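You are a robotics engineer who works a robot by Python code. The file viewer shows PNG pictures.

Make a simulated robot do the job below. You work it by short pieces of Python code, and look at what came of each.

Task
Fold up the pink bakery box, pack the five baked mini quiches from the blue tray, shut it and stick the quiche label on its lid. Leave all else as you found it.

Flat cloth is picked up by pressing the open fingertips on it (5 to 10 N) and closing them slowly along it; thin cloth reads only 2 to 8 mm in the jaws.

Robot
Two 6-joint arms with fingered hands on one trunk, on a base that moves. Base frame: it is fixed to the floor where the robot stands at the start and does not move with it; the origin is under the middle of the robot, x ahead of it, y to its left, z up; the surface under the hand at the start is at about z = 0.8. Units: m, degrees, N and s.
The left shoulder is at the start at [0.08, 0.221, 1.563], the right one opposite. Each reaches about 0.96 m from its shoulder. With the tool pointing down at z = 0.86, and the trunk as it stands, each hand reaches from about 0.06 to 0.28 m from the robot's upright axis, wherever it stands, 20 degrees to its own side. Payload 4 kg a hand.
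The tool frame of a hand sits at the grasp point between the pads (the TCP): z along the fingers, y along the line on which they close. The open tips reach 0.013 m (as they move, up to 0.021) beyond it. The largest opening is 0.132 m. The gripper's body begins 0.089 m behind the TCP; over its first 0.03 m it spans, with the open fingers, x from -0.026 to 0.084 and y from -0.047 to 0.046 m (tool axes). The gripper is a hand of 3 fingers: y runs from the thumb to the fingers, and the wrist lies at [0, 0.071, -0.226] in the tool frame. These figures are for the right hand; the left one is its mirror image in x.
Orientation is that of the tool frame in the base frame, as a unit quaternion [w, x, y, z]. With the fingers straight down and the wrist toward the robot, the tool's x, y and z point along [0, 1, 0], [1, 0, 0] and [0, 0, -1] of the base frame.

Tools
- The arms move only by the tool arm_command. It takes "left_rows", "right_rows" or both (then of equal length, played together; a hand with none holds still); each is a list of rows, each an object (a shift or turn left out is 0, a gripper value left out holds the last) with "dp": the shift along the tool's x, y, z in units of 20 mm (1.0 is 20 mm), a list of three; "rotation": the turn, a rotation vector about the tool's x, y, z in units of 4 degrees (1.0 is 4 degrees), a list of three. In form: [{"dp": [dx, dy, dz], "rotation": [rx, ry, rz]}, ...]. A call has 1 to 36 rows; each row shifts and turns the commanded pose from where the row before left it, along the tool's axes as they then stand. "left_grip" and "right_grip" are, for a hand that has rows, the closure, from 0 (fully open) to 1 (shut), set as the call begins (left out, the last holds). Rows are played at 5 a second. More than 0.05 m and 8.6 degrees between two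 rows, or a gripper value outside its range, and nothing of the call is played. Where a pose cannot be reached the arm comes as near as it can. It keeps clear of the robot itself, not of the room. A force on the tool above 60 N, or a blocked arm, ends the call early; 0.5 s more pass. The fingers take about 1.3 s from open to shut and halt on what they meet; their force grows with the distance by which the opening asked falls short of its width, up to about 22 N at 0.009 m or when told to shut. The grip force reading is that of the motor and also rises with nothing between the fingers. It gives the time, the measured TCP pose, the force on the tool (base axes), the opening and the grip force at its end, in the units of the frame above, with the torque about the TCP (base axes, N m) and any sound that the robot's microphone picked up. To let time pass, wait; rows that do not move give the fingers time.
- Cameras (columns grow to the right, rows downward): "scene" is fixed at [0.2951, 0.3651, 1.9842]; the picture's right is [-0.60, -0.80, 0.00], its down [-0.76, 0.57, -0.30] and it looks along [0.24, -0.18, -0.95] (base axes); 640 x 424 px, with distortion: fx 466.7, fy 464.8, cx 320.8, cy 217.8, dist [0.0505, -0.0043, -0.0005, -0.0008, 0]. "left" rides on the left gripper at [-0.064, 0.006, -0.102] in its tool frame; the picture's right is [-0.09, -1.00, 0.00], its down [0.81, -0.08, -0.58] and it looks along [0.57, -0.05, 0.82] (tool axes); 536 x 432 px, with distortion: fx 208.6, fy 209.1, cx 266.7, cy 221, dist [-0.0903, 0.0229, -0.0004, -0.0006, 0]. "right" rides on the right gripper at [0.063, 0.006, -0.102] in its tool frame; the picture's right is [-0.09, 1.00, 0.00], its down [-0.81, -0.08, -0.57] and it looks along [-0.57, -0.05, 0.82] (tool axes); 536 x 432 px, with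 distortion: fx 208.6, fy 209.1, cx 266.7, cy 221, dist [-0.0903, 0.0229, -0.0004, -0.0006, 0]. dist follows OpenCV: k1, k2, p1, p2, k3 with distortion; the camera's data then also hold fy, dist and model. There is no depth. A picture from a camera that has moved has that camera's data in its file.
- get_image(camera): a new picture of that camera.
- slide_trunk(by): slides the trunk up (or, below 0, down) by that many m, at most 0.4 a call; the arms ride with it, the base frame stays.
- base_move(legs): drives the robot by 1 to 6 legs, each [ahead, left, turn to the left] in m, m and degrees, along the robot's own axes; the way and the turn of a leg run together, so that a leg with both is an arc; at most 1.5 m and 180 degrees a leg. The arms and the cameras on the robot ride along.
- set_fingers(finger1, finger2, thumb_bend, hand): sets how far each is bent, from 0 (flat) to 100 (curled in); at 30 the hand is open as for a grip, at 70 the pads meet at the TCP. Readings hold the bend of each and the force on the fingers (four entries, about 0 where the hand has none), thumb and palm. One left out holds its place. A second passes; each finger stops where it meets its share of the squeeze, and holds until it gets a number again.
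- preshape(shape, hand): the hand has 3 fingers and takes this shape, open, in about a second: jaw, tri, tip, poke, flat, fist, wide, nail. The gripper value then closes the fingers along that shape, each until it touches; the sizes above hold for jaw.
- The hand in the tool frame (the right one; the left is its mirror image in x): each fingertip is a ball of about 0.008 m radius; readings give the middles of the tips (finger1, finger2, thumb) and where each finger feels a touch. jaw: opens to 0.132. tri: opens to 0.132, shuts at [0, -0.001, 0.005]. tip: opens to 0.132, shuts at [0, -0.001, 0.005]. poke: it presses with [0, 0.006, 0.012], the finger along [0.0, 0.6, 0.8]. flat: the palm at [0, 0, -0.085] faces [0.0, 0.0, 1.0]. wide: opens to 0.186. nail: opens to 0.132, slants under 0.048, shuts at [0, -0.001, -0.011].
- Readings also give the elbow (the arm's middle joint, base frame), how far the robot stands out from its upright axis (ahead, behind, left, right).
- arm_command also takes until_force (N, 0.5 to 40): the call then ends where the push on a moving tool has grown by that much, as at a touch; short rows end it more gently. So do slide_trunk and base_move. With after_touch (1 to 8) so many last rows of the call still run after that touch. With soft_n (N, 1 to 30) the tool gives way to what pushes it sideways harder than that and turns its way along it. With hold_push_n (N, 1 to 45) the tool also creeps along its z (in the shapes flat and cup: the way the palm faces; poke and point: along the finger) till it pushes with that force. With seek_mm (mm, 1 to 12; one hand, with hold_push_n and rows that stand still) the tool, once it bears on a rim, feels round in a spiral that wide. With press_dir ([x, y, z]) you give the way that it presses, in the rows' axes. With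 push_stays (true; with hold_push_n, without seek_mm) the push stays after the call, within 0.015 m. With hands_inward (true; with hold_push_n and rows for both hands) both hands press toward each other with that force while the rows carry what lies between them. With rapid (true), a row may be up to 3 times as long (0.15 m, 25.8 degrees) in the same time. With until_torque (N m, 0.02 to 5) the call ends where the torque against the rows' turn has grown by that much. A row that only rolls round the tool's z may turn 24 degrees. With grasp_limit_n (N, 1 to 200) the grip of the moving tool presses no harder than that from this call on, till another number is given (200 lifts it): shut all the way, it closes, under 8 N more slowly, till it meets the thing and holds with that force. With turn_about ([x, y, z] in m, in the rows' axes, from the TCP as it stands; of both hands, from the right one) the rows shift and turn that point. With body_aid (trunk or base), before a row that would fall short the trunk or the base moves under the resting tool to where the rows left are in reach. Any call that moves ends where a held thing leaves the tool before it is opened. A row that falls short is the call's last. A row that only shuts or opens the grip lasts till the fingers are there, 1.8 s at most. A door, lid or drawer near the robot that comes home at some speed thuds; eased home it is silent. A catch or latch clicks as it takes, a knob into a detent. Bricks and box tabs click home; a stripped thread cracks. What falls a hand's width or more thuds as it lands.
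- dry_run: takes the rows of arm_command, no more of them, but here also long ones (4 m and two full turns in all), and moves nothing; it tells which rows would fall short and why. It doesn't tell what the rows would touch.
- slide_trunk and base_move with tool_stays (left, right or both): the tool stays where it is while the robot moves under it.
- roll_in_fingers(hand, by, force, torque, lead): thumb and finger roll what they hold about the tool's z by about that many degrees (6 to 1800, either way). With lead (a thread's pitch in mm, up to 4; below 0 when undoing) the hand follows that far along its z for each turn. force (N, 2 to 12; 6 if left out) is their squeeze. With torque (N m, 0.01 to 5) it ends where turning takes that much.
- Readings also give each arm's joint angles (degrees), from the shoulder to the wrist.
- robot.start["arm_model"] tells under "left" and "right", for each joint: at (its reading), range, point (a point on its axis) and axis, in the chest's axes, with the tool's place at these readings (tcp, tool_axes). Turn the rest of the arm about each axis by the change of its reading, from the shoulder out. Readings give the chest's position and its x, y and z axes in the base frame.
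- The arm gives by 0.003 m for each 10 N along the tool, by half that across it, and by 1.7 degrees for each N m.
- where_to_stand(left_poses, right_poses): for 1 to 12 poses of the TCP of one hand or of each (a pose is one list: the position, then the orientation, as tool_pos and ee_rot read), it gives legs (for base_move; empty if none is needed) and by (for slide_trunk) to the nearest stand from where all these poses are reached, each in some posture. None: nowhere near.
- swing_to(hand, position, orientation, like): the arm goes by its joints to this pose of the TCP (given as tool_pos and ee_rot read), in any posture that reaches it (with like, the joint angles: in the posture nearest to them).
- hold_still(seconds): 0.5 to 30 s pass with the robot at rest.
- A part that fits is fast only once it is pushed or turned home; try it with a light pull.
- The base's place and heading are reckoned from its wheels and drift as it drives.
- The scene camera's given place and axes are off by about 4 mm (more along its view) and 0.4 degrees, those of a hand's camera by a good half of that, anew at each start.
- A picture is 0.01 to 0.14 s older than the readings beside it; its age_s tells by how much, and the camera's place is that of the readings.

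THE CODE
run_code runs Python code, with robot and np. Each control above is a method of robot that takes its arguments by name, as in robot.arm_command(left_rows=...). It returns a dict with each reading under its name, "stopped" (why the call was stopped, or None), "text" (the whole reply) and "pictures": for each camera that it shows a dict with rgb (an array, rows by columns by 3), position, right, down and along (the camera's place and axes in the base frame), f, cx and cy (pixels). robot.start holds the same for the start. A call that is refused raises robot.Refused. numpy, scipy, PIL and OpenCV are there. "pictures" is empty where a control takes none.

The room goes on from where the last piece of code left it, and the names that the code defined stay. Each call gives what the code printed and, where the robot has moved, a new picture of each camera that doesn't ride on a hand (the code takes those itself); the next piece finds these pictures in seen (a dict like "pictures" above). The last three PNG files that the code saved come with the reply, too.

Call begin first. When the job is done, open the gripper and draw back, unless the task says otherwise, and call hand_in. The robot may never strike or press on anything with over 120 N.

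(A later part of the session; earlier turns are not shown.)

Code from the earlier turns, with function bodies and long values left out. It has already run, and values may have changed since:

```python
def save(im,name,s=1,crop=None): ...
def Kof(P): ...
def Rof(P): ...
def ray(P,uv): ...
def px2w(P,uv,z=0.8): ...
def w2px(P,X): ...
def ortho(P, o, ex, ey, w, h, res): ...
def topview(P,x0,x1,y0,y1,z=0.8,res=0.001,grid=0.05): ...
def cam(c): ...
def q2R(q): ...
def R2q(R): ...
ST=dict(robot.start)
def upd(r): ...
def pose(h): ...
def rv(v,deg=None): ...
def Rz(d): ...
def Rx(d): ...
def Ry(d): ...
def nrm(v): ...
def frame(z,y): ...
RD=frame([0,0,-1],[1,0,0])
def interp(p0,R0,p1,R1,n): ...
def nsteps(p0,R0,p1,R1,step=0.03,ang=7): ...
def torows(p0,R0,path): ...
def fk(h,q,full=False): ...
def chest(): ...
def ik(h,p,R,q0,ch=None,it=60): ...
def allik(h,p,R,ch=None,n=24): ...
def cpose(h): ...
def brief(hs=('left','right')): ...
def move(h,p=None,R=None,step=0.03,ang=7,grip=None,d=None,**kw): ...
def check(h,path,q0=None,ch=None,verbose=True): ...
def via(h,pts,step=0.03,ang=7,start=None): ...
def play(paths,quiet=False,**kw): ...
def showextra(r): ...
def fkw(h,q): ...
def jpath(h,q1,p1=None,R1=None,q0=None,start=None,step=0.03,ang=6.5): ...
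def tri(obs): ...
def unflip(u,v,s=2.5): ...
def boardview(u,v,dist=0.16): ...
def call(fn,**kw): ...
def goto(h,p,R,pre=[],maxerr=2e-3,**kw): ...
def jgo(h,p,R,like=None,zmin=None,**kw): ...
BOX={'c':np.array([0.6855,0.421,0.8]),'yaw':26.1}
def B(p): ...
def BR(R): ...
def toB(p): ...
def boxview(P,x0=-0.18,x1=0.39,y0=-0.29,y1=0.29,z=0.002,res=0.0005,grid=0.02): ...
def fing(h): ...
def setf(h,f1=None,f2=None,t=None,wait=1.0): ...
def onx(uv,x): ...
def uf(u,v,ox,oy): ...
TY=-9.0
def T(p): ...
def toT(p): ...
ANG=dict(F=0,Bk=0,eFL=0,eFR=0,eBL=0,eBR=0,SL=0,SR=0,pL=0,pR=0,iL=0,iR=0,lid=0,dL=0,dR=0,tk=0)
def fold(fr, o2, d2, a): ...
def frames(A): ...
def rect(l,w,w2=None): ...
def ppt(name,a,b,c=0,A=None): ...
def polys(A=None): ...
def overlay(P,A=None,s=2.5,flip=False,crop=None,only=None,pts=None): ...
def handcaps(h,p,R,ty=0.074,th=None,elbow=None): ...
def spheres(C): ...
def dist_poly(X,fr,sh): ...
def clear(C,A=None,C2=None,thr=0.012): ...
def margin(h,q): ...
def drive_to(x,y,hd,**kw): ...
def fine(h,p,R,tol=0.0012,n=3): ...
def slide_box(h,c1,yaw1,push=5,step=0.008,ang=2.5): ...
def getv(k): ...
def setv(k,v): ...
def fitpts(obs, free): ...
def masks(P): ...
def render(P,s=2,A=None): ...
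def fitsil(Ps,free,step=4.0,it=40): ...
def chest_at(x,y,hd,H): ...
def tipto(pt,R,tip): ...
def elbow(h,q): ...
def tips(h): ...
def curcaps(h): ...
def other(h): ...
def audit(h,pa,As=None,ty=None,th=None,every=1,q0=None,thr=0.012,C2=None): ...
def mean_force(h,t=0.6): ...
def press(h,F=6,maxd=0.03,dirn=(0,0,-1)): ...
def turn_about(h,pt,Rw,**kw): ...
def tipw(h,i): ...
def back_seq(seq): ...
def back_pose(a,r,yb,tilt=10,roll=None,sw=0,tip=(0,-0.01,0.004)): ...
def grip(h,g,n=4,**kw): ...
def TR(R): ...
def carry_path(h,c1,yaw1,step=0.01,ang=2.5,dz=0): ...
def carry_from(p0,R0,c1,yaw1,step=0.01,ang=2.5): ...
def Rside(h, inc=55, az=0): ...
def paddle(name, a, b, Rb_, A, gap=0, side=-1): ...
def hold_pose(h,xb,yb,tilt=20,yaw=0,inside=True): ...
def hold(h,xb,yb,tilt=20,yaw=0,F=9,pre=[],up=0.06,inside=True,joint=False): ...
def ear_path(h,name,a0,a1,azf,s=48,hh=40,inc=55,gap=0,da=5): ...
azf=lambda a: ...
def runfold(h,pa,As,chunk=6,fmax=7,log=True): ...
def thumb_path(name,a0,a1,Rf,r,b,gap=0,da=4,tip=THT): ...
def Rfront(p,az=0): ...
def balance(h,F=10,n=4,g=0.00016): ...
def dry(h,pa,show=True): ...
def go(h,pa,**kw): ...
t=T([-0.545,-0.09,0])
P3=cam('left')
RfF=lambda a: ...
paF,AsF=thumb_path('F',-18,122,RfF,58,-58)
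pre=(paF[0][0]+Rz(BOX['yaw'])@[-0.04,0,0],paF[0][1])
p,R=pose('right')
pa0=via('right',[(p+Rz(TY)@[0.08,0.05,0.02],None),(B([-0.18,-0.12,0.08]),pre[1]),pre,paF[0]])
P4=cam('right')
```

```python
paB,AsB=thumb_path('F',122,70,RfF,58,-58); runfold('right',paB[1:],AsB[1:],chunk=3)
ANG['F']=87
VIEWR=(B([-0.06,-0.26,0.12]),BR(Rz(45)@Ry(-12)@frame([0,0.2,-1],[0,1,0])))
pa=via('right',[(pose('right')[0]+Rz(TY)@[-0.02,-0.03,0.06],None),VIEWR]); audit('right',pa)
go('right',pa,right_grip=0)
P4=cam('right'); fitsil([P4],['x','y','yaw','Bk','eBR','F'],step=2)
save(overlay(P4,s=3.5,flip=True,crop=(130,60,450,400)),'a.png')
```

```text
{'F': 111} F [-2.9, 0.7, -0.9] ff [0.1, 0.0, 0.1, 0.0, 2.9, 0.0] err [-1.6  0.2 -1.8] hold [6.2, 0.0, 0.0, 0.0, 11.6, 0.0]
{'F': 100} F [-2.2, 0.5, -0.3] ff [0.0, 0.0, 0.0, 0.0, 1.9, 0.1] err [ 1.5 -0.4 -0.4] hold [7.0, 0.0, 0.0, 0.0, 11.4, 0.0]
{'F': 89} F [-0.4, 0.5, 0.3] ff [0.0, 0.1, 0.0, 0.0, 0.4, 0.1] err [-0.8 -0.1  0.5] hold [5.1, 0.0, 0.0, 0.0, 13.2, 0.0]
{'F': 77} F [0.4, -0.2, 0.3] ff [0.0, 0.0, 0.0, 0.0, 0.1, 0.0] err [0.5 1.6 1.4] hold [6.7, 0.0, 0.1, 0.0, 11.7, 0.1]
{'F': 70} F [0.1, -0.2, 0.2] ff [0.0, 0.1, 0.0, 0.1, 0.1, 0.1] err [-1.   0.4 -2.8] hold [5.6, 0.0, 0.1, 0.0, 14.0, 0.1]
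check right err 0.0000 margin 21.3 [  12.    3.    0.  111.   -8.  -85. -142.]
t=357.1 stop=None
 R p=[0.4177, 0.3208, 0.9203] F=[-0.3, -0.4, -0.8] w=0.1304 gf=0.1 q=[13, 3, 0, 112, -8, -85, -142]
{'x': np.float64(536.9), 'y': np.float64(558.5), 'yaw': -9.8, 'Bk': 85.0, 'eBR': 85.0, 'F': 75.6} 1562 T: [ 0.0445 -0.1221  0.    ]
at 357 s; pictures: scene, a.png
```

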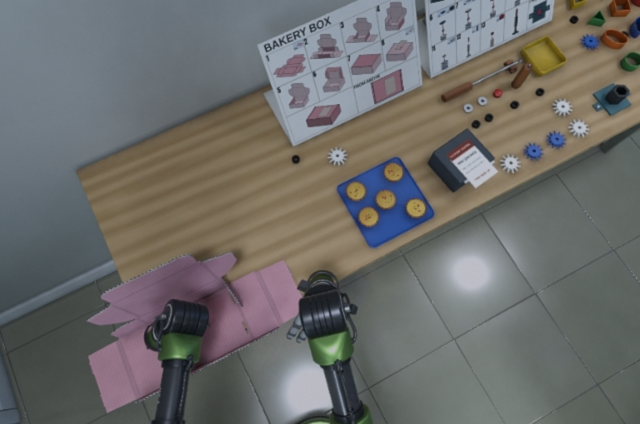

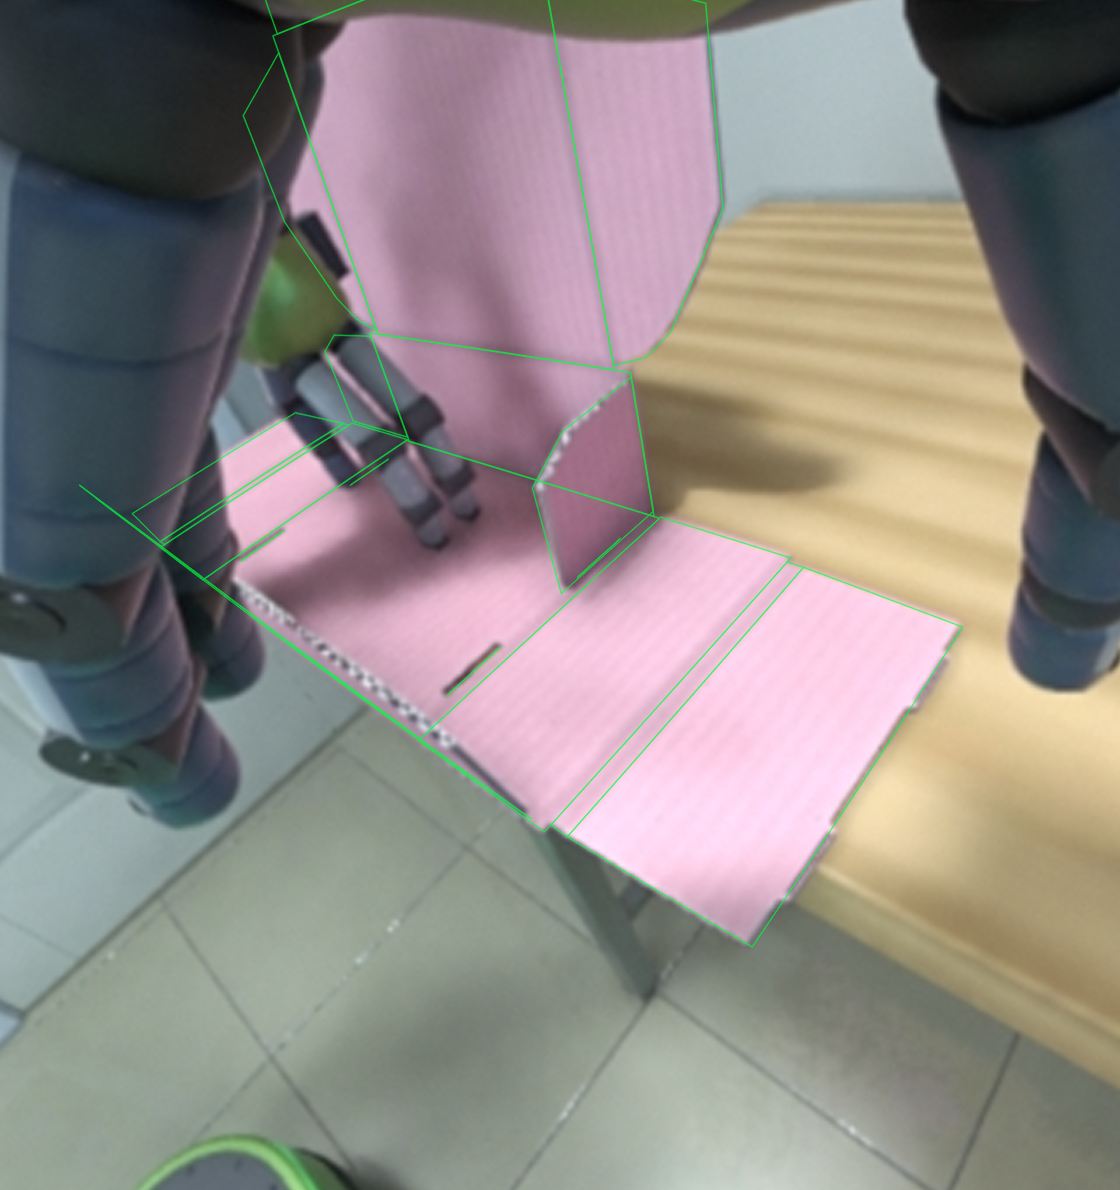

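```python
def unv(u,v,s=3.5,crop=(130,60,450,400),flip=True):
    x0,y0,x1,y1=[int(c*s) for c in crop]
    if flip: u=(x1-x0-1)-u; v=(y1-y0-1)-v
    return ((u+x0+.5)/s-.5,(v+y0+.5)/s-.5)
fitpts([(P4,unv(430,725),'F',73,-106.5),(P4,unv(455,746),'eFR',48,68)][:1],['F'])
setf('right',25,25,70)
balance('left',22)
paF,AsF=thumb_path('F',72,124,RfF,60,-45)
pa=via('right',[(paF[0][0]+Rz(TY)@[-0.02,-0.03,0.06],paF[0][1]),paF[0]]); audit('right',pa+paF,[ANG]*len(pa)+AsF,every=3)
go('right',pa); fine('right',*paF[0]); runfold('right',paF[1:],AsF[1:],fmax=8,chunk=5)
P5=cam('right'); save(overlay(P5,s=2),'b.png')
paB,AsB=thumb_path('F',124,75,RfF,60,-45); runfold('right',paB[1:],AsB[1:],chunk=14)
ANG['F']=87
VIEWR=(B([-0.04,-0.26,0.12]),BR(Rz(55)@Ry(-12)@frame([0,0.1,-1],[0,1,0])))
pa=via('right',[(pose('right')[0]+Rz(TY)@[-0.02,-0.03,0.06],None),VIEWR]); go('right',pa,right_grip=0)
P4=cam('right'); fitsil([P4],['x','y','yaw','Bk'],step=2)
save(overlay(P4,s=3.5,flip=True,crop=(130,60,450,400)),'a.png')
```

```text
{'F': 96.2} res [24.7 39.7]
right fingers [26.0, 25.0, 70.0] [[0.0114, 0.0786, 0.0034], [-0.0116, 0.0787, 0.0028], [0.0, -0.0095, 0.0036]] forces [0.0, 0.0, 0.1, 0.0, 0.0, 0.1] w 0.074
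left hold [6.4, 0.1, 0.0, 0.0, 12.4, 0.0]
check right err 0.0000 margin 20.7 [-16.  -6.   0. 106.   1. -84.  -3.]
   15 {'other': ('f2tip', 'wrist', 24)}
   21 {'F': ('thtip', 0), 'other': ('f1tip', 'cam', 15)}
   27 {'F': ('thtip', 0), 'other': ('f1tip', 'neck', 16)}
   30 {'F': ('thtip', 0), 'other': ('f1tip', 'neck', 10)}
   33 {'F': ('thtip', 0), 'other': ('f1tip', 'palm', 7)}
   34 {'F': ('thtip', 0), 'other': ('f1tip', 'palm', 6)}
t=365.3 stop=None
 R p=[0.432, 0.5326, 0.8655] F=[-0.4, 0.1, -0.5] w=0.0740 gf=0.1 q=[-19, -17, 0, 113, 0, -77, 0]
 fine err [-0.9784  0.3515 -0.117 ]
{'F': 91} F [-1.8, -0.4, -1.2] ff [0.0, 0.0, 0.0, 0.0, 1.4, 0.0] err [-0.2 -0.3  0.7] hold [7.0, 0.0, 0.1, 0.1, 12.0, 0.0]
{'F': 109} F [-3.0, 0.2, -0.8] ff [0.0, 0.0, 0.1, 0.0, 2.6, 0.1] err [-1.3 -0.7 -0.7] hold [4.9, 0.0, 0.1, 0.1, 13.6, 0.1]
{'F': 124} F [-3.6, 0.0, 0.6] ff [0.0, 0.0, 0.1, 0.1, 4.8, 0.0] err [-0.9 -0.3 -0.4] hold [7.7, 0.0, 0.1, 0.1, 9.4, 0.0]
{'F': 75} F [1.0, -0.3, -0.3] ff [0.1, 0.0, 0.0, 0.0, 0.1, 0.0] err [4.3 0.  0.2] hold [6.8, 0.0, 0.0, 0.1, 12.2, 0.1]
t=378.8 stop=None
 R p=[0.4517, 0.3079, 0.9198] F=[0.0, 0.0, -0.6] w=0.1322 gf=0.1 q=[13, 6, 0, 108, -4, -78, -153]
{'x': np.float64(537.3), 'y': np.float64(560.5), 'yaw': -10.0, 'Bk': 85.7} 1480 T: [ 0.0446 -0.12    0.    ]
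at 379 s; pictures: scene, b.png, a.png
```

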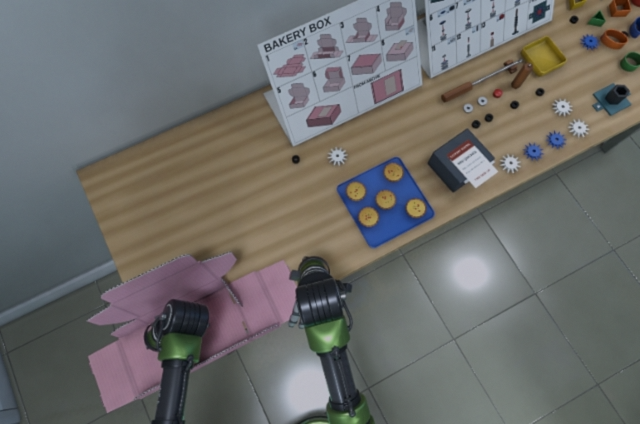

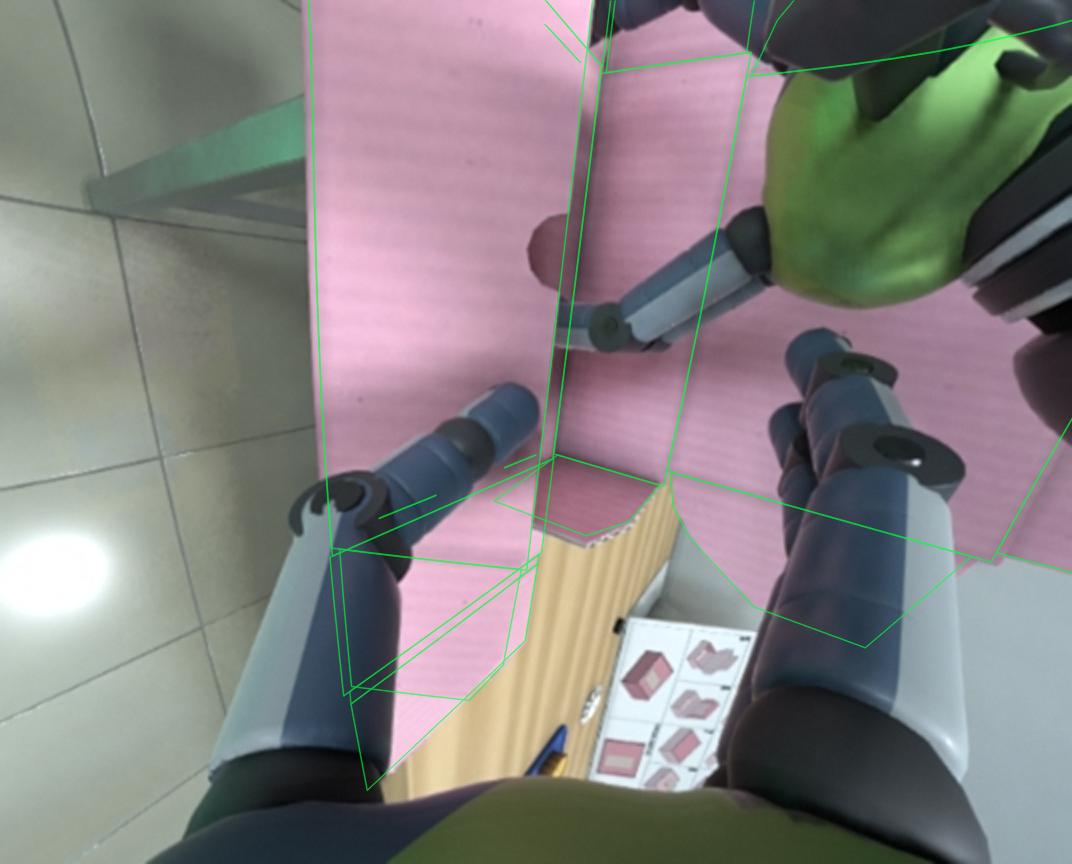

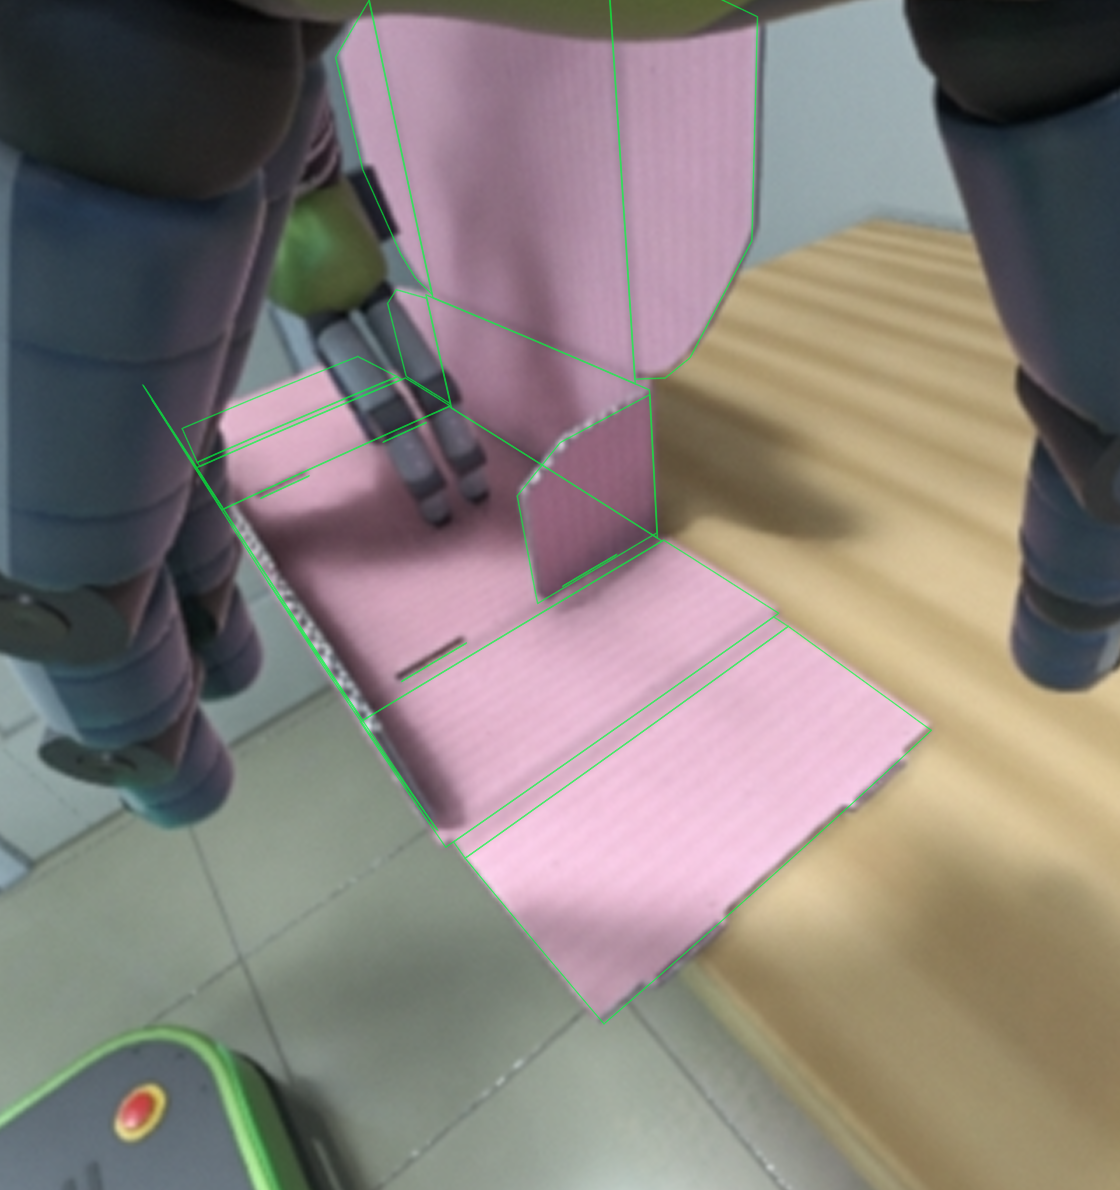

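```python
ANG['F']=88; ANG['eBR']=82
grip('right',1.0,n=8,grasp_limit_n=200)
azf=lambda a: np.interp(a,[0,120],[30,0])
pa,As=ear_path('right','eFR',0,120,azf,s=52,hh=25,inc=45)
p0=paddle('eFR',52,25,Rside('right',45,30),ANG,gap=15)
pa0=via('right',[(p0[0]+Rz(TY)@[-0.01,-0.03,0.08],p0[1]),p0,pa[0]])
audit('right',pa0+pa,[ANG]*len(pa0)+As,every=2); print(dry('right',pa0+pa))
```

```text
t=385.5 stop=None
 R p=[0.4518, 0.3081, 0.9198] F=[0.3, -0.5, -0.8] w=0.0000 gf=21.7 q=[13, 6, 0, 108, -4, -78, -153]
right jaw [73.0, 72.0, 72.0] [[0.0126, 0.002, 0.0039], [-0.0121, 0.0028, 0.0027], [0.0002, -0.0001, 0.0008]] forces [0.0, 0.0, 0.1, 0.0, 0.0, 0.0] w 0.0
check right err 0.0001 margin 6.8 [  2.  17.   0.  74.   5. -92. -90.]
   16 {'eFR': ('f2tip', 0)}
   34 {'eFR': ('f1tip', 0)}
   36 {'eFR': ('f1tip', 0), 'eBR': ('f2tip', 7)}
   38 {'eFR': ('f1tip', 0), 'eBR': ('f2b', 5)}
   40 {'eFR': ('f1tip', 0), 'eBR': ('f2b', 9)}
   42 {'eFR': ('f1tip', 0)}
True
at 386 s; pictures: scene
```

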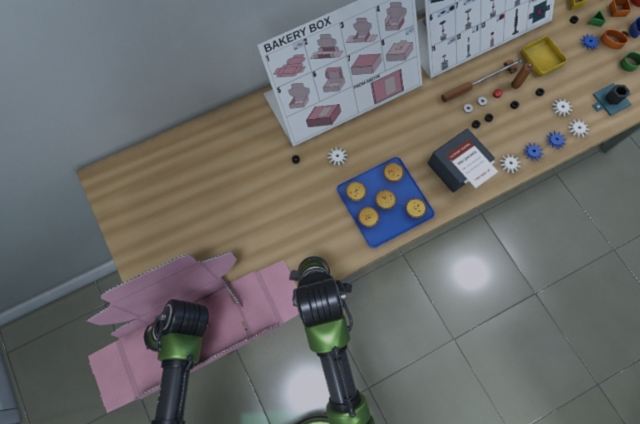

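```python
pa,As=ear_path('right','eFR',0,122,azf,s=50,hh=25,inc=45)
go('right',pa0); fine('right',*pa[0]); ok=runfold('right',pa[1:],As[1:],chunk=4,fmax=6)
P5=cam('right'); save(overlay(P5,s=2),'b.png')
if ok:
    pb,Ab=ear_path('right','eFR',122,95,azf,s=50,hh=25,inc=45); play({'right':pb},quiet=True); ANG['eFR']=86
    move('right',d=Rz(BOX['yaw'])@[0,-0.035,0.01],quiet=True)
    azb=lambda a: np.interp(a,[75,122],[5,10])
    pa,As=ear_path('right','eBR',72,123,azb,s=50,hh=25,inc=45)
    audit('right',pa,As,every=3); move('right',*pa[0]); fine('right',*pa[0]); runfold('right',pa[1:],As[1:],chunk=4,fmax=6)
    pb,Ab=ear_path('right','eBR',123,75,azb,s=50,hh=25,inc=45); play({'right':pb},quiet=True); ANG['eBR']=87
    VIEWR=(B([0.0,-0.2,0.12]),BR(Rz(55)@Ry(-5)@frame([0,0.1,-1],[0,1,0])))
    pa=via('right',[(pose('right')[0]+Rz(TY)@[-0.0,-0.04,0.06],None),VIEWR]); audit('right',pa); go('right',pa); grip('right',0)
    P4=cam('right'); fitsil([P4],['x','y','yaw','Bk'],step=2)
    save(overlay(P4,s=3.5,flip=True,crop=(130,60,450,400)),'a.png')
```

```text
t=389.5 stop=None
 R p=[0.4106, 0.4231, 0.8259] F=[0.1, -1.0, 0.1] w=0.0000 gf=22.0 q=[11, -4, 0, 101, 5, -95, -69]
 fine err [ 1.1504  0.8335 -0.4876]
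{'eFR': 20} F [-0.2, -0.8, -0.8] ff [0.1, 1.1, 0.1, 0.1, 0.1, 0.0] err [-2.4  0.5  0.6] hold [6.7, 0.1, 0.0, 0.1, 11.5, 0.1]
{'eFR': 39} F [-7.6, -3.7, 2.2] ff [0.1, 2.5, 0.0, 0.0, 0.0, 0.0] err [-2.2 -3.4  0.7] hold [9.3, 0.0, 0.1, 0.1, 7.7, 0.0]
HALT
at 394 s; pictures: scene, b.png
```

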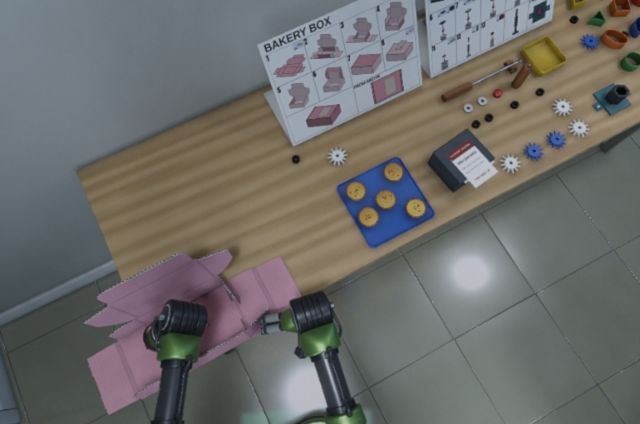

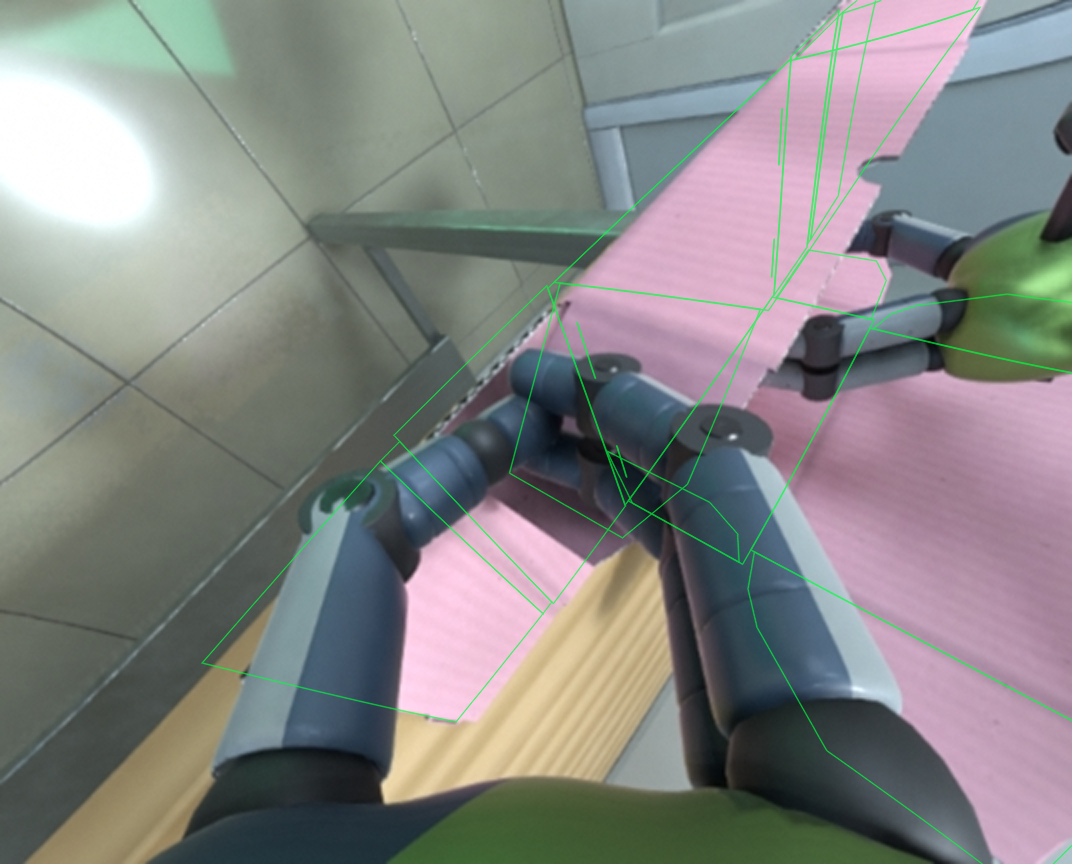

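```python
pb,Ab=ear_path('right','eFR',39,-10,azf,s=50,hh=25,inc=45); play({'right':pb},quiet=True); ANG['eFR']=5
VIEWR=(B([-0.02,-0.24,0.12]),BR(Rz(55)@Ry(-5)@frame([0,0.1,-1],[0,1,0])))
pa=via('right',[(pose('right')[0]+Rz(TY)@[-0.0,-0.05,0.07],None),VIEWR]); audit('right',pa); go('right',pa); grip('right',0)
BOX['yaw']+=2.5
P4=cam('right'); fitsil([P4],['x','y','yaw','Bk'],step=2)
save(overlay(P4,s=3.5,flip=True,crop=(130,60,450,400)),'a.png')
```

```text
check right err 0.0000 margin 8.6 [   5.   11.    0.  102.  -14.  -81. -149.]
   0 {'eFR': ('f2tip', 9)}
t=401.4 stop=None
 R p=[0.473, 0.3252, 0.9207] F=[-0.3, -0.2, 1.1] w=0.0000 gf=22.3 q=[6, 10, 0, 103, -13, -81, -150]
t=403.6 stop=None
 R p=[0.473, 0.3252, 0.9207] F=[-0.4, -0.6, -0.1] w=0.1313 gf=0.0 q=[6, 10, 0, 103, -13, -81, -150]
right jaw [30.0, 30.0, 30.0] [[0.0115, 0.0739, 0.0061], [-0.0121, 0.0733, 0.0045], [-0.0002, -0.0752, 0.0038]] forces [0.0, 0.0, 0.0, 0.1, 0.0, 0.0] w 0.1313
{'x': np.float64(539.3), 'y': np.float64(560.6), 'yaw': -7.4, 'Bk': 84.5} 1902 T: [ 0.0466 -0.1196  0.    ]
at 404 s; pictures: scene, a.png
```

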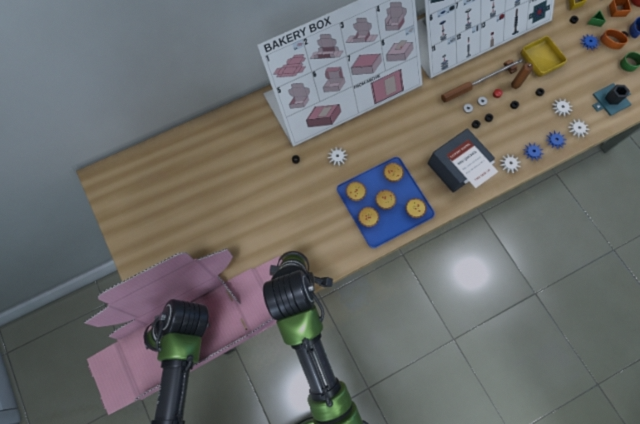

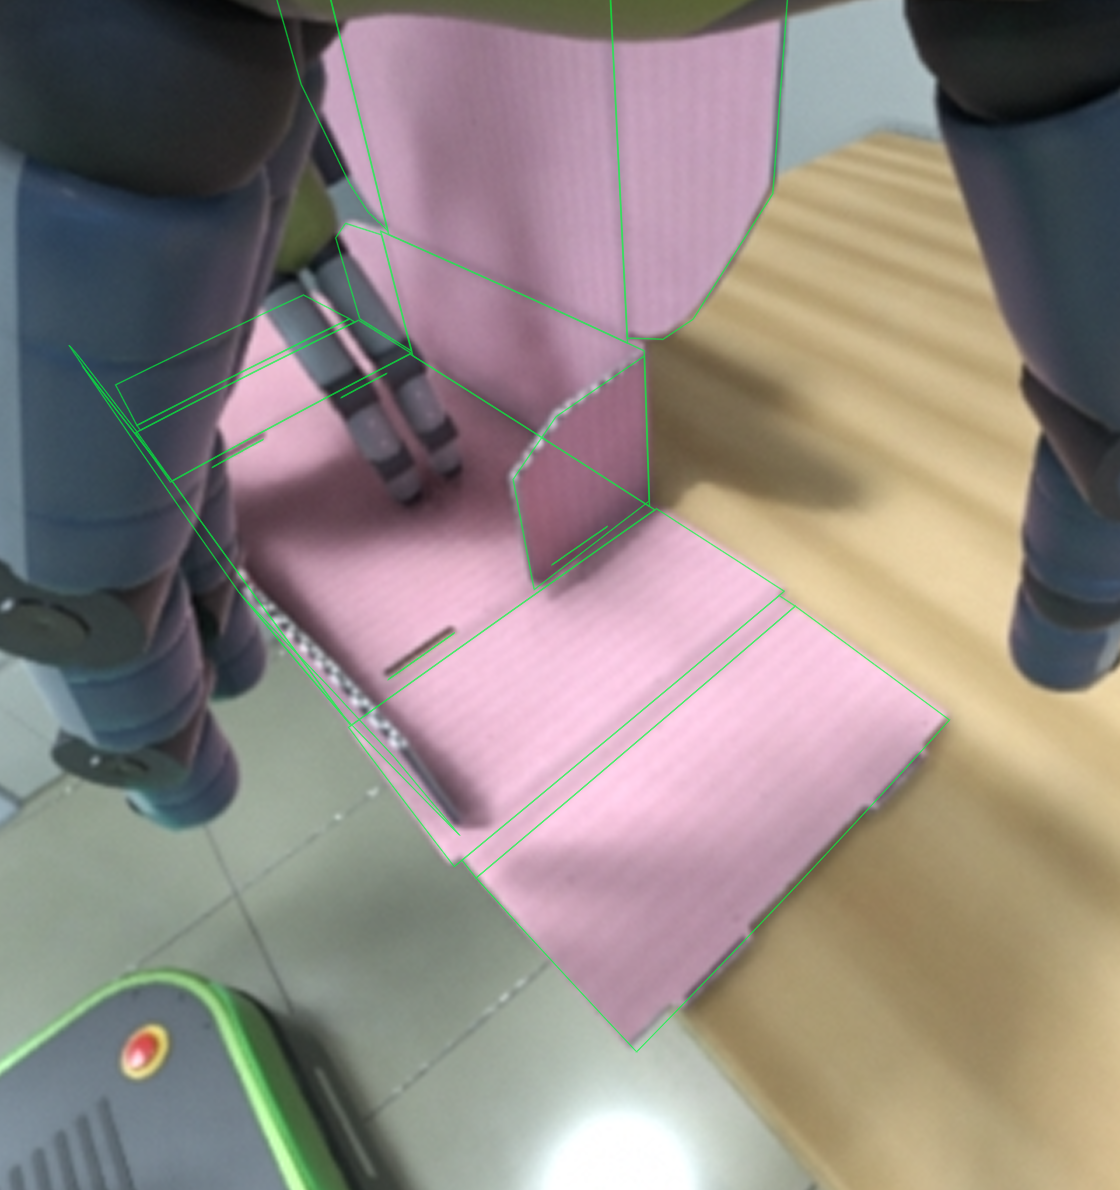

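```python
ANG['eFR']=9; ANG['F']=89
def pinch_pose(name,a,b,A,tilt,fside=1,down=None):
    o,e1,e2,n=frames(A)[name]; y=n*fside; z=-e2 if down is None else down(e1,e2)
    t=np.radians(tilt); Rb_=frame(z*np.cos(t)+y*np.sin(t),y); R=BR(Rb_)
    return tipto(B((o+e1*a+e2*b)/1000),R,[0,0,0.004]),R
def earpinch(name,wall,phis,s=40,hh=48):
    pa=[];As=[]
    for ph in phis:
        A=dict(ANG); A[name]=ph; A[wall]=np.interp(ph,[9,30,130],[88,82,84])
        pa.append(pinch_pose(name,s,hh,A,np.interp(ph,[9,50,100],[18,25,38]))); As.append(A)
    return pa,As
pa,As=earpinch('eFR','F',np.arange(9,124,5))
up=(pa[0][0]-pa[0][1][:,2]*0.06,pa[0][1])
pa0=via('right',[up,pa[0]]); audit('right',pa0,ty=0.025,th=0.025); print(dry('right',pa0+pa))
audit('right',pa,As,ty=0.008,th=0.008,every=2,q0=check('right',pa0)[2][-1])
```

```text
check right err 0.1348 margin 0.0 [  -5.    8.    0.   95.   -3. -115.   -6.]
   20 {'eFR': ('f1tip', 11)}
   21 {'other': ('wrist', 'wrist', 19)}
DRY: right hand would fall short: row 11, 12, 13, 14, 15, 16, 17, 18, 19, 20, 21 (row 11: joint 5 at its end (1 is at the shoulder); short by 0.013 m and 16.0 degrees; another posture of the arm reaches the last pose; with body_aid the robot looks for a place from which the rows are in reach)
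False
check right err 0.1348 margin 0.0 [  -5.    8.    0.   95.   -3. -115.   -6.]
check right err 0.0553 margin 0.0 [  -3.   17.    0.   82.   -2.  -92. -118.]
   0 {'eFR': ('thtip', -1), 'other': ('wrist', 'wrist', 19)}
   2 {'eFR': ('f1tip', -1), 'other': ('wrist', 'wrist', 27)}
   4 {'eFR': ('f1tip', -2)}
   6 {'eFR': ('f2tip', -2)}
   10 {'eFR': ('f1tip', -2)}
   12 {'eFR': ('f2tip', -2)}
   14 {'eFR': ('f1tip', -3)}
   16 {'eFR': ('f1tip', -4)}
   18 {'eFR': ('f1tip', -5)}
   20 {'eFR': ('f1tip', -5), 'other': ('wrist', 'wrist', 25)}
   22 {'eFR': ('f1tip', -5), 'other': ('wrist', 'wrist', 11)}
at 404 s; pictures: scene
```

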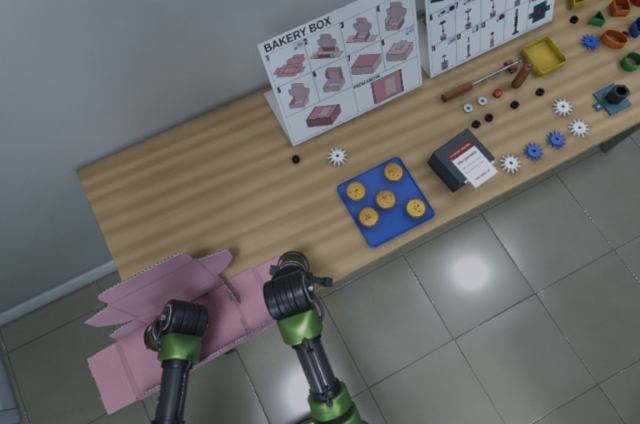

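```python
r=call('slide_trunk',by=0.05,tool_stays='both'); balance('left',16)
def earpinch(name,wall,phis,s=40,hh=48):
    pa=[];As=[]
    for ph in phis:
        A=dict(ANG); A[name]=ph; A[wall]=np.interp(ph,[9,30,130],[88,82,84])
        pa.append(pinch_pose(name,s,hh,A,np.interp(ph,[9,50,110],[26,26,36]))); As.append(A)
    return pa,As
pa,As=earpinch('eFR','F',np.arange(9,124,5))
up=(pa[0][0]-pa[0][1][:,2]*0.05,pa[0][1])
pa0=via('right',[(B([-0.07,-0.19,0.1]),BR(Rz(60)@Ry(-25)@RD)),up,pa[0]]); audit('right',pa0,ty=0.035,th=0.035); print(dry('right',pa0+pa))
audit('right',pa,As,ty=0.008,th=0.008,every=4,q0=check('right',pa0)[2][-1])
```

```text
t=405.1 stop=None
 L p=[0.5643, 0.5937, 0.8184] F=[-1.6, -0.5, 18.7] w=0.0936 gf=0.1 q=[-30, 42, 0, 25, -37, -84, -52]
 R p=[0.4731, 0.3254, 0.9206] F=[0.3, -1.2, 0.3] w=0.1313 gf=0.0 q=[6, 8, 0, 97, -13, -73, -148]
 base [-0.0418, 0.6878, -8.4] chest [-0.0395, 0.6842, 1.4629]
left hold [8.2, 0.0, 0.0, 0.0, 10.9, 0.0]
check right err 0.0012 margin 0.0 [  -4.    3.    0.   92.   -2. -107.   -6.]
True
check right err 0.0012 margin 0.0 [  -4.    3.    0.   92.   -2. -107.   -6.]
check right err 0.0000 margin 7.6 [  -3.   16.    0.   75.   -4.  -83. -116.]
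   0 {'eFR': ('f1tip', -2)}
   8 {'eFR': ('f2tip', -2)}
   16 {'eFR': ('f1tip', -3)}
   20 {'eFR': ('f1tip', -4), 'other': ('wrist', 'wrist', 18)}
   22 {'eFR': ('f1tip', -4), 'other': ('wrist', 'wrist', 5)}
at 406 s; pictures: scene
```

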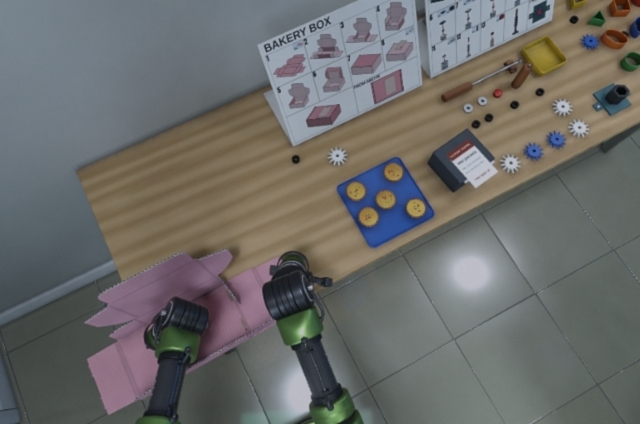

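```python
grip('right',0.6)
go('right',pa0); fine('right',*pa[0])
P5=cam('right'); 
grip('right',1.0,n=12,grasp_limit_n=9)
pa,As=earpinch('eFR','F',np.arange(9,110,5))
ok=runfold('right',pa[1:],As[1:],chunk=4,fmax=14)
P6=cam('right'); save(overlay(P5,dict(ANG,eFR=9,F=89),s=2),'a.png'); save(overlay(P6,s=2),'b.png')
```

```text
t=408.6 stop=None
 R p=[0.4739, 0.3258, 0.9208] F=[0.5, -0.4, -0.2] w=0.0530 gf=0.0 q=[6, 8, 0, 97, -13, -73, -148]
right jaw [54.0, 54.0, 54.0] [[0.0113, 0.0338, 0.0047], [-0.0123, 0.0351, 0.0045], [0.0001, -0.0352, 0.0043]] forces [0.1, 0.0, 0.1, 0.0, 0.2, 0.0] w 0.053
t=413.6 stop=None
 R p=[0.4458, 0.4266, 0.8539] F=[0.3, -0.1, 0.4] w=0.0531 gf=0.1 q=[-4, 2, 0, 94, -2, -108, -6]
 fine err [-0.0581 -0.5655 -0.5217]
t=419.2 stop=None
 R p=[0.4468, 0.4248, 0.8518] F=[-0.8, -0.2, -0.4] w=0.0019 gf=8.9 q=[-4, 2, 0, 93, -2, -107, -6]
right jaw [70.0, 70.0, 71.0] [[0.0118, 0.009, 0.0044], [-0.0115, 0.0089, 0.0053], [0.0001, -0.0078, 0.0042]] forces [3.5, 3.7, 0.1, 0.0, 8.0, 0.0] w 0.0019
{'F': 82, 'eFR': 29} F [-1.5, -1.8, -0.1] ff [3.8, 3.6, 0.0, 0.0, 8.6, 0.0] err [ 1.  -0.2 -0.9] hold [7.4, 0.0, 0.0, 0.1, 11.3, 0.0]
{'F': 82, 'eFR': 49} F [-0.6, -1.1, -1.6] ff [3.9, 3.5, 0.1, 0.1, 8.6, 0.0] err [ 0.5 -1.8  0.6] hold [11.2, 0.1, 0.0, 0.1, 9.5, 0.1]
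{'F': 83, 'eFR': 69} F [1.8, -3.4, 1.7] ff [4.5, 4.0, 0.1, 0.0, 9.7, 0.0] err [ 1.   0.7 -0.3] hold [9.4, 0.0, 0.1, 0.0, 10.3, 0.0]
{'F': 83, 'eFR': 89} F [2.4, -2.2, 2.6] ff [5.2, 4.4, 0.0, 0.0, 10.7, 0.1] err [ 0.3 -0.2  1.3] hold [7.5, 0.0, 0.1, 0.0, 11.8, 0.0]
{'F': 84, 'eFR': 109} F [4.2, 0.1, 3.7] ff [5.8, 5.8, 0.0, 0.1, 12.5, 0.1] err [1.  0.6 1.8] hold [9.9, 0.1, 0.0, 0.0, 10.3, 0.0]
at 426 s; pictures: scene, a.png, b.png
```

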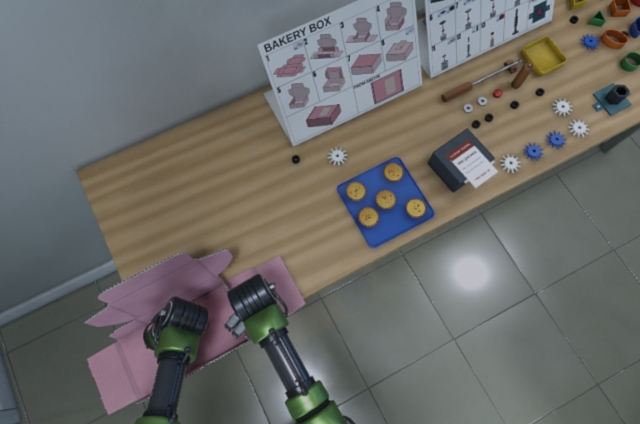

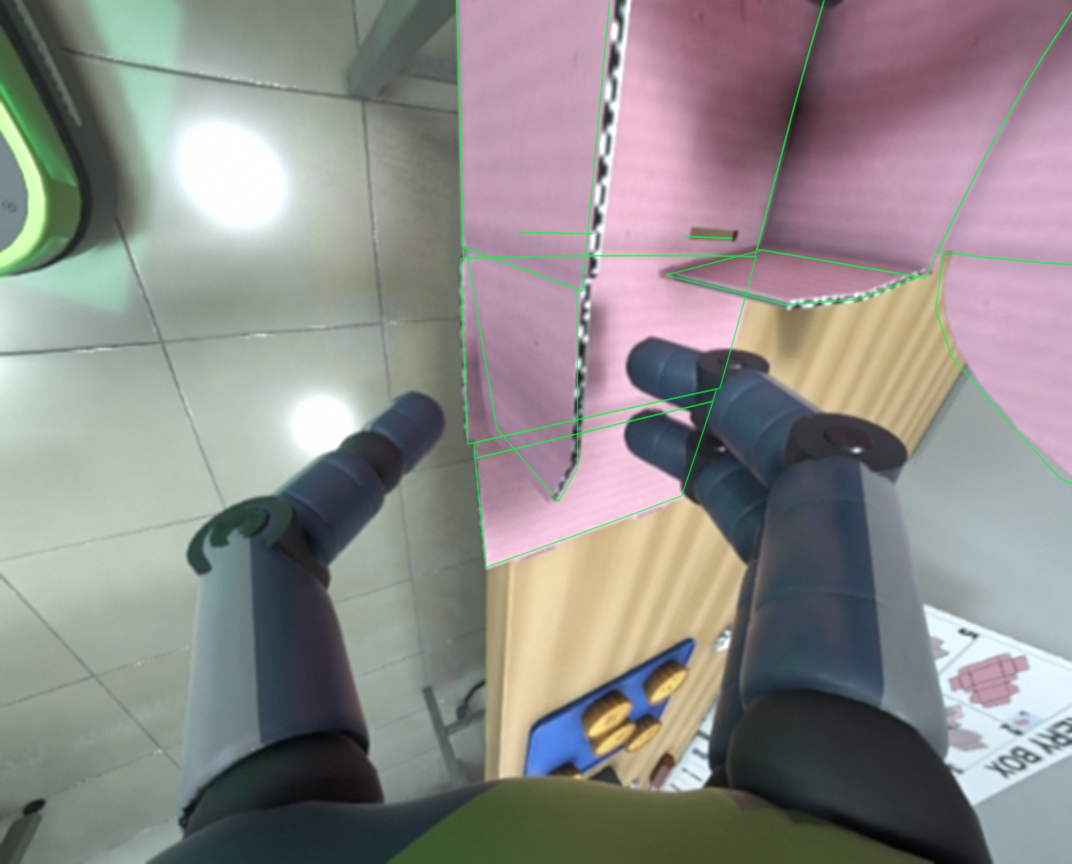

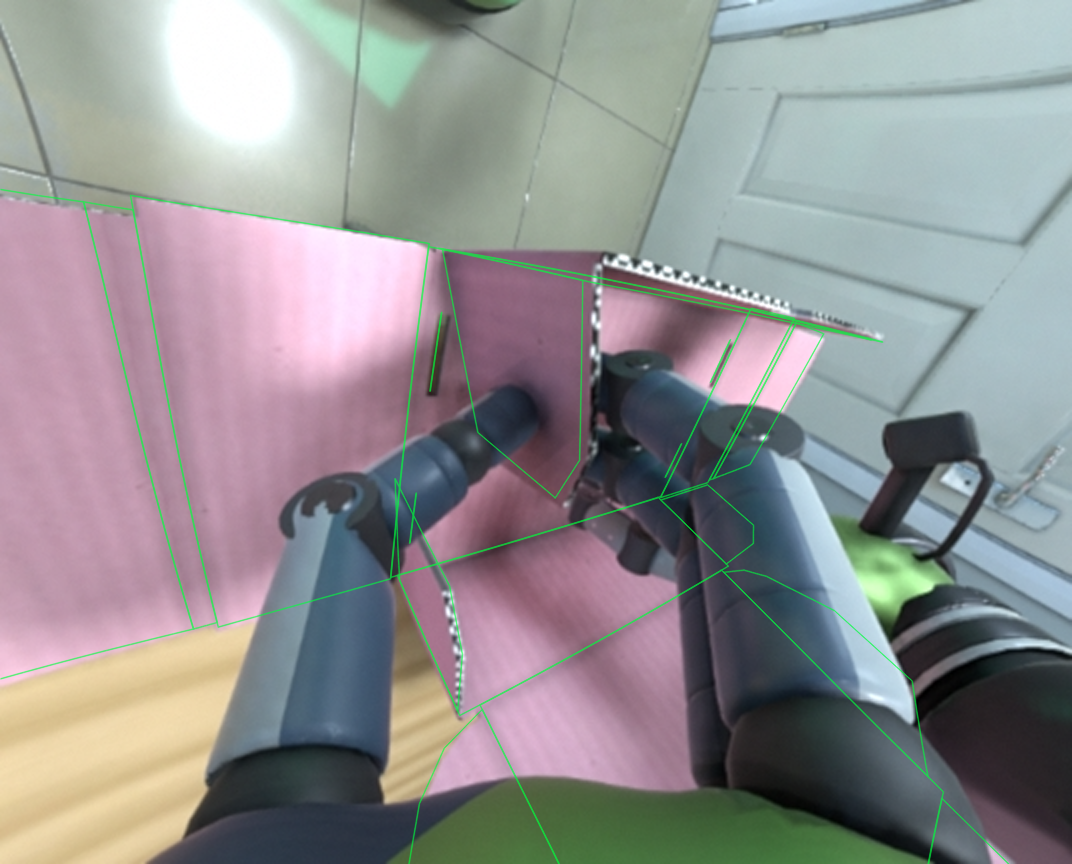

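```python
setf('right',52,52,70,wait=0.5); ANG['F']=87
Rt=lambda a: Rside('right',42,-8)
pa,As=thumb_path('eFR',105,122,Rt,48,42); pa0=via('right',[pa[0]]); audit('right',pa0+pa,[As[0]]*len(pa0)+As,every=2)
go('right',pa0); runfold('right',pa[1:],As[1:],chunk=3,fmax=6)
P5=cam('right'); save(overlay(P5,s=2),'a.png')
pb,Ab=thumb_path('eFR',122,72,Rt,48,42); runfold('right',pb[1:],Ab[1:],chunk=3,fmax=6); ANG['eFR']=86
P6=cam('right'); save(overlay(P6,s=2),'b.png')
```

```text
right fingers [53.0, 53.0, 70.0] [[0.0125, 0.0361, 0.0058], [-0.0117, 0.0364, 0.0053], [0.0008, -0.011, 0.005]] forces [0.0, 0.0, 0.0, 0.0, 1.0, 0.1] w 0.034
check right err 0.0000 margin 26.8 [ -0.  19.   0.  69.   2. -88. -99.]
   0 {'F': ('f1tip', 9), 'eFR': ('thtip', -3), 'other': ('wrist', 'wrist', 25)}
   2 {'eFR': ('thtip', 1)}
   8 {'eFR': ('thtip', 1), 'other': ('wrist', 'wrist', 27)}
t=429.9 stop=None
 R p=[0.4956, 0.4671, 0.8548] F=[-0.1, -1.0, 0.5] w=0.0257 gf=0.4 q=[2, 19, 0, 69, 2, -88, -101]
{'eFR': 115} F [0.8, -0.8, 0.1] ff [0.0, 0.0, 0.1, 0.0, 1.0, 0.0] err [ 0.6  0.4 -1. ] hold [7.3, 0.0, 0.1, 0.0, 11.9, 0.0]
{'eFR': 122} F [-0.3, -1.5, -0.3] ff [0.1, 0.0, 0.0, 0.0, 1.0, 0.0] err [-0.7  0.3  0.4] hold [6.3, 0.0, 0.1, 0.0, 10.6, 0.1]
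{'eFR': 110} F [0.5, -1.9, 0.6] ff [0.0, 0.1, 0.0, 0.1, 0.4, 0.0] err [-0.6 -1.2 -3.1] hold [8.2, 0.1, 0.1, 0.0, 10.5, 0.0]
{'eFR': 99} F [-0.2, -0.5, 0.7] ff [0.0, 0.0, 0.0, 0.0, 0.2, 0.0] err [-0.8  0.8  2.6] hold [6.7, 0.0, 0.1, 0.1, 11.6, 0.0]
{'eFR': 87} F [0.4, -0.7, 0.4] ff [0.0, 0.0, 0.0, 0.0, 0.0, 0.0] err [0.8 0.4 0.3] hold [7.7, 0.0, 0.1, 0.0, 10.7, 0.0]
{'eFR': 76} F [-0.6, 0.1, -0.1] ff [0.0, 0.1, 0.1, 0.0, 0.0, 0.0] err [ 0.9 -0.9 -0.3] hold [7.6, 0.0, 0.0, 0.0, 10.7, 0.1]
{'eFR': 72} F [-0.4, 0.1, 0.1] ff [0.1, 0.0, 0.0, 0.0, 0.0, 0.0] err [-0.3  1.2 -0.2] hold [8.1, 0.0, 0.0, 0.0, 9.7, 0.0]
at 438 s; pictures: scene, a.png, b.png
```

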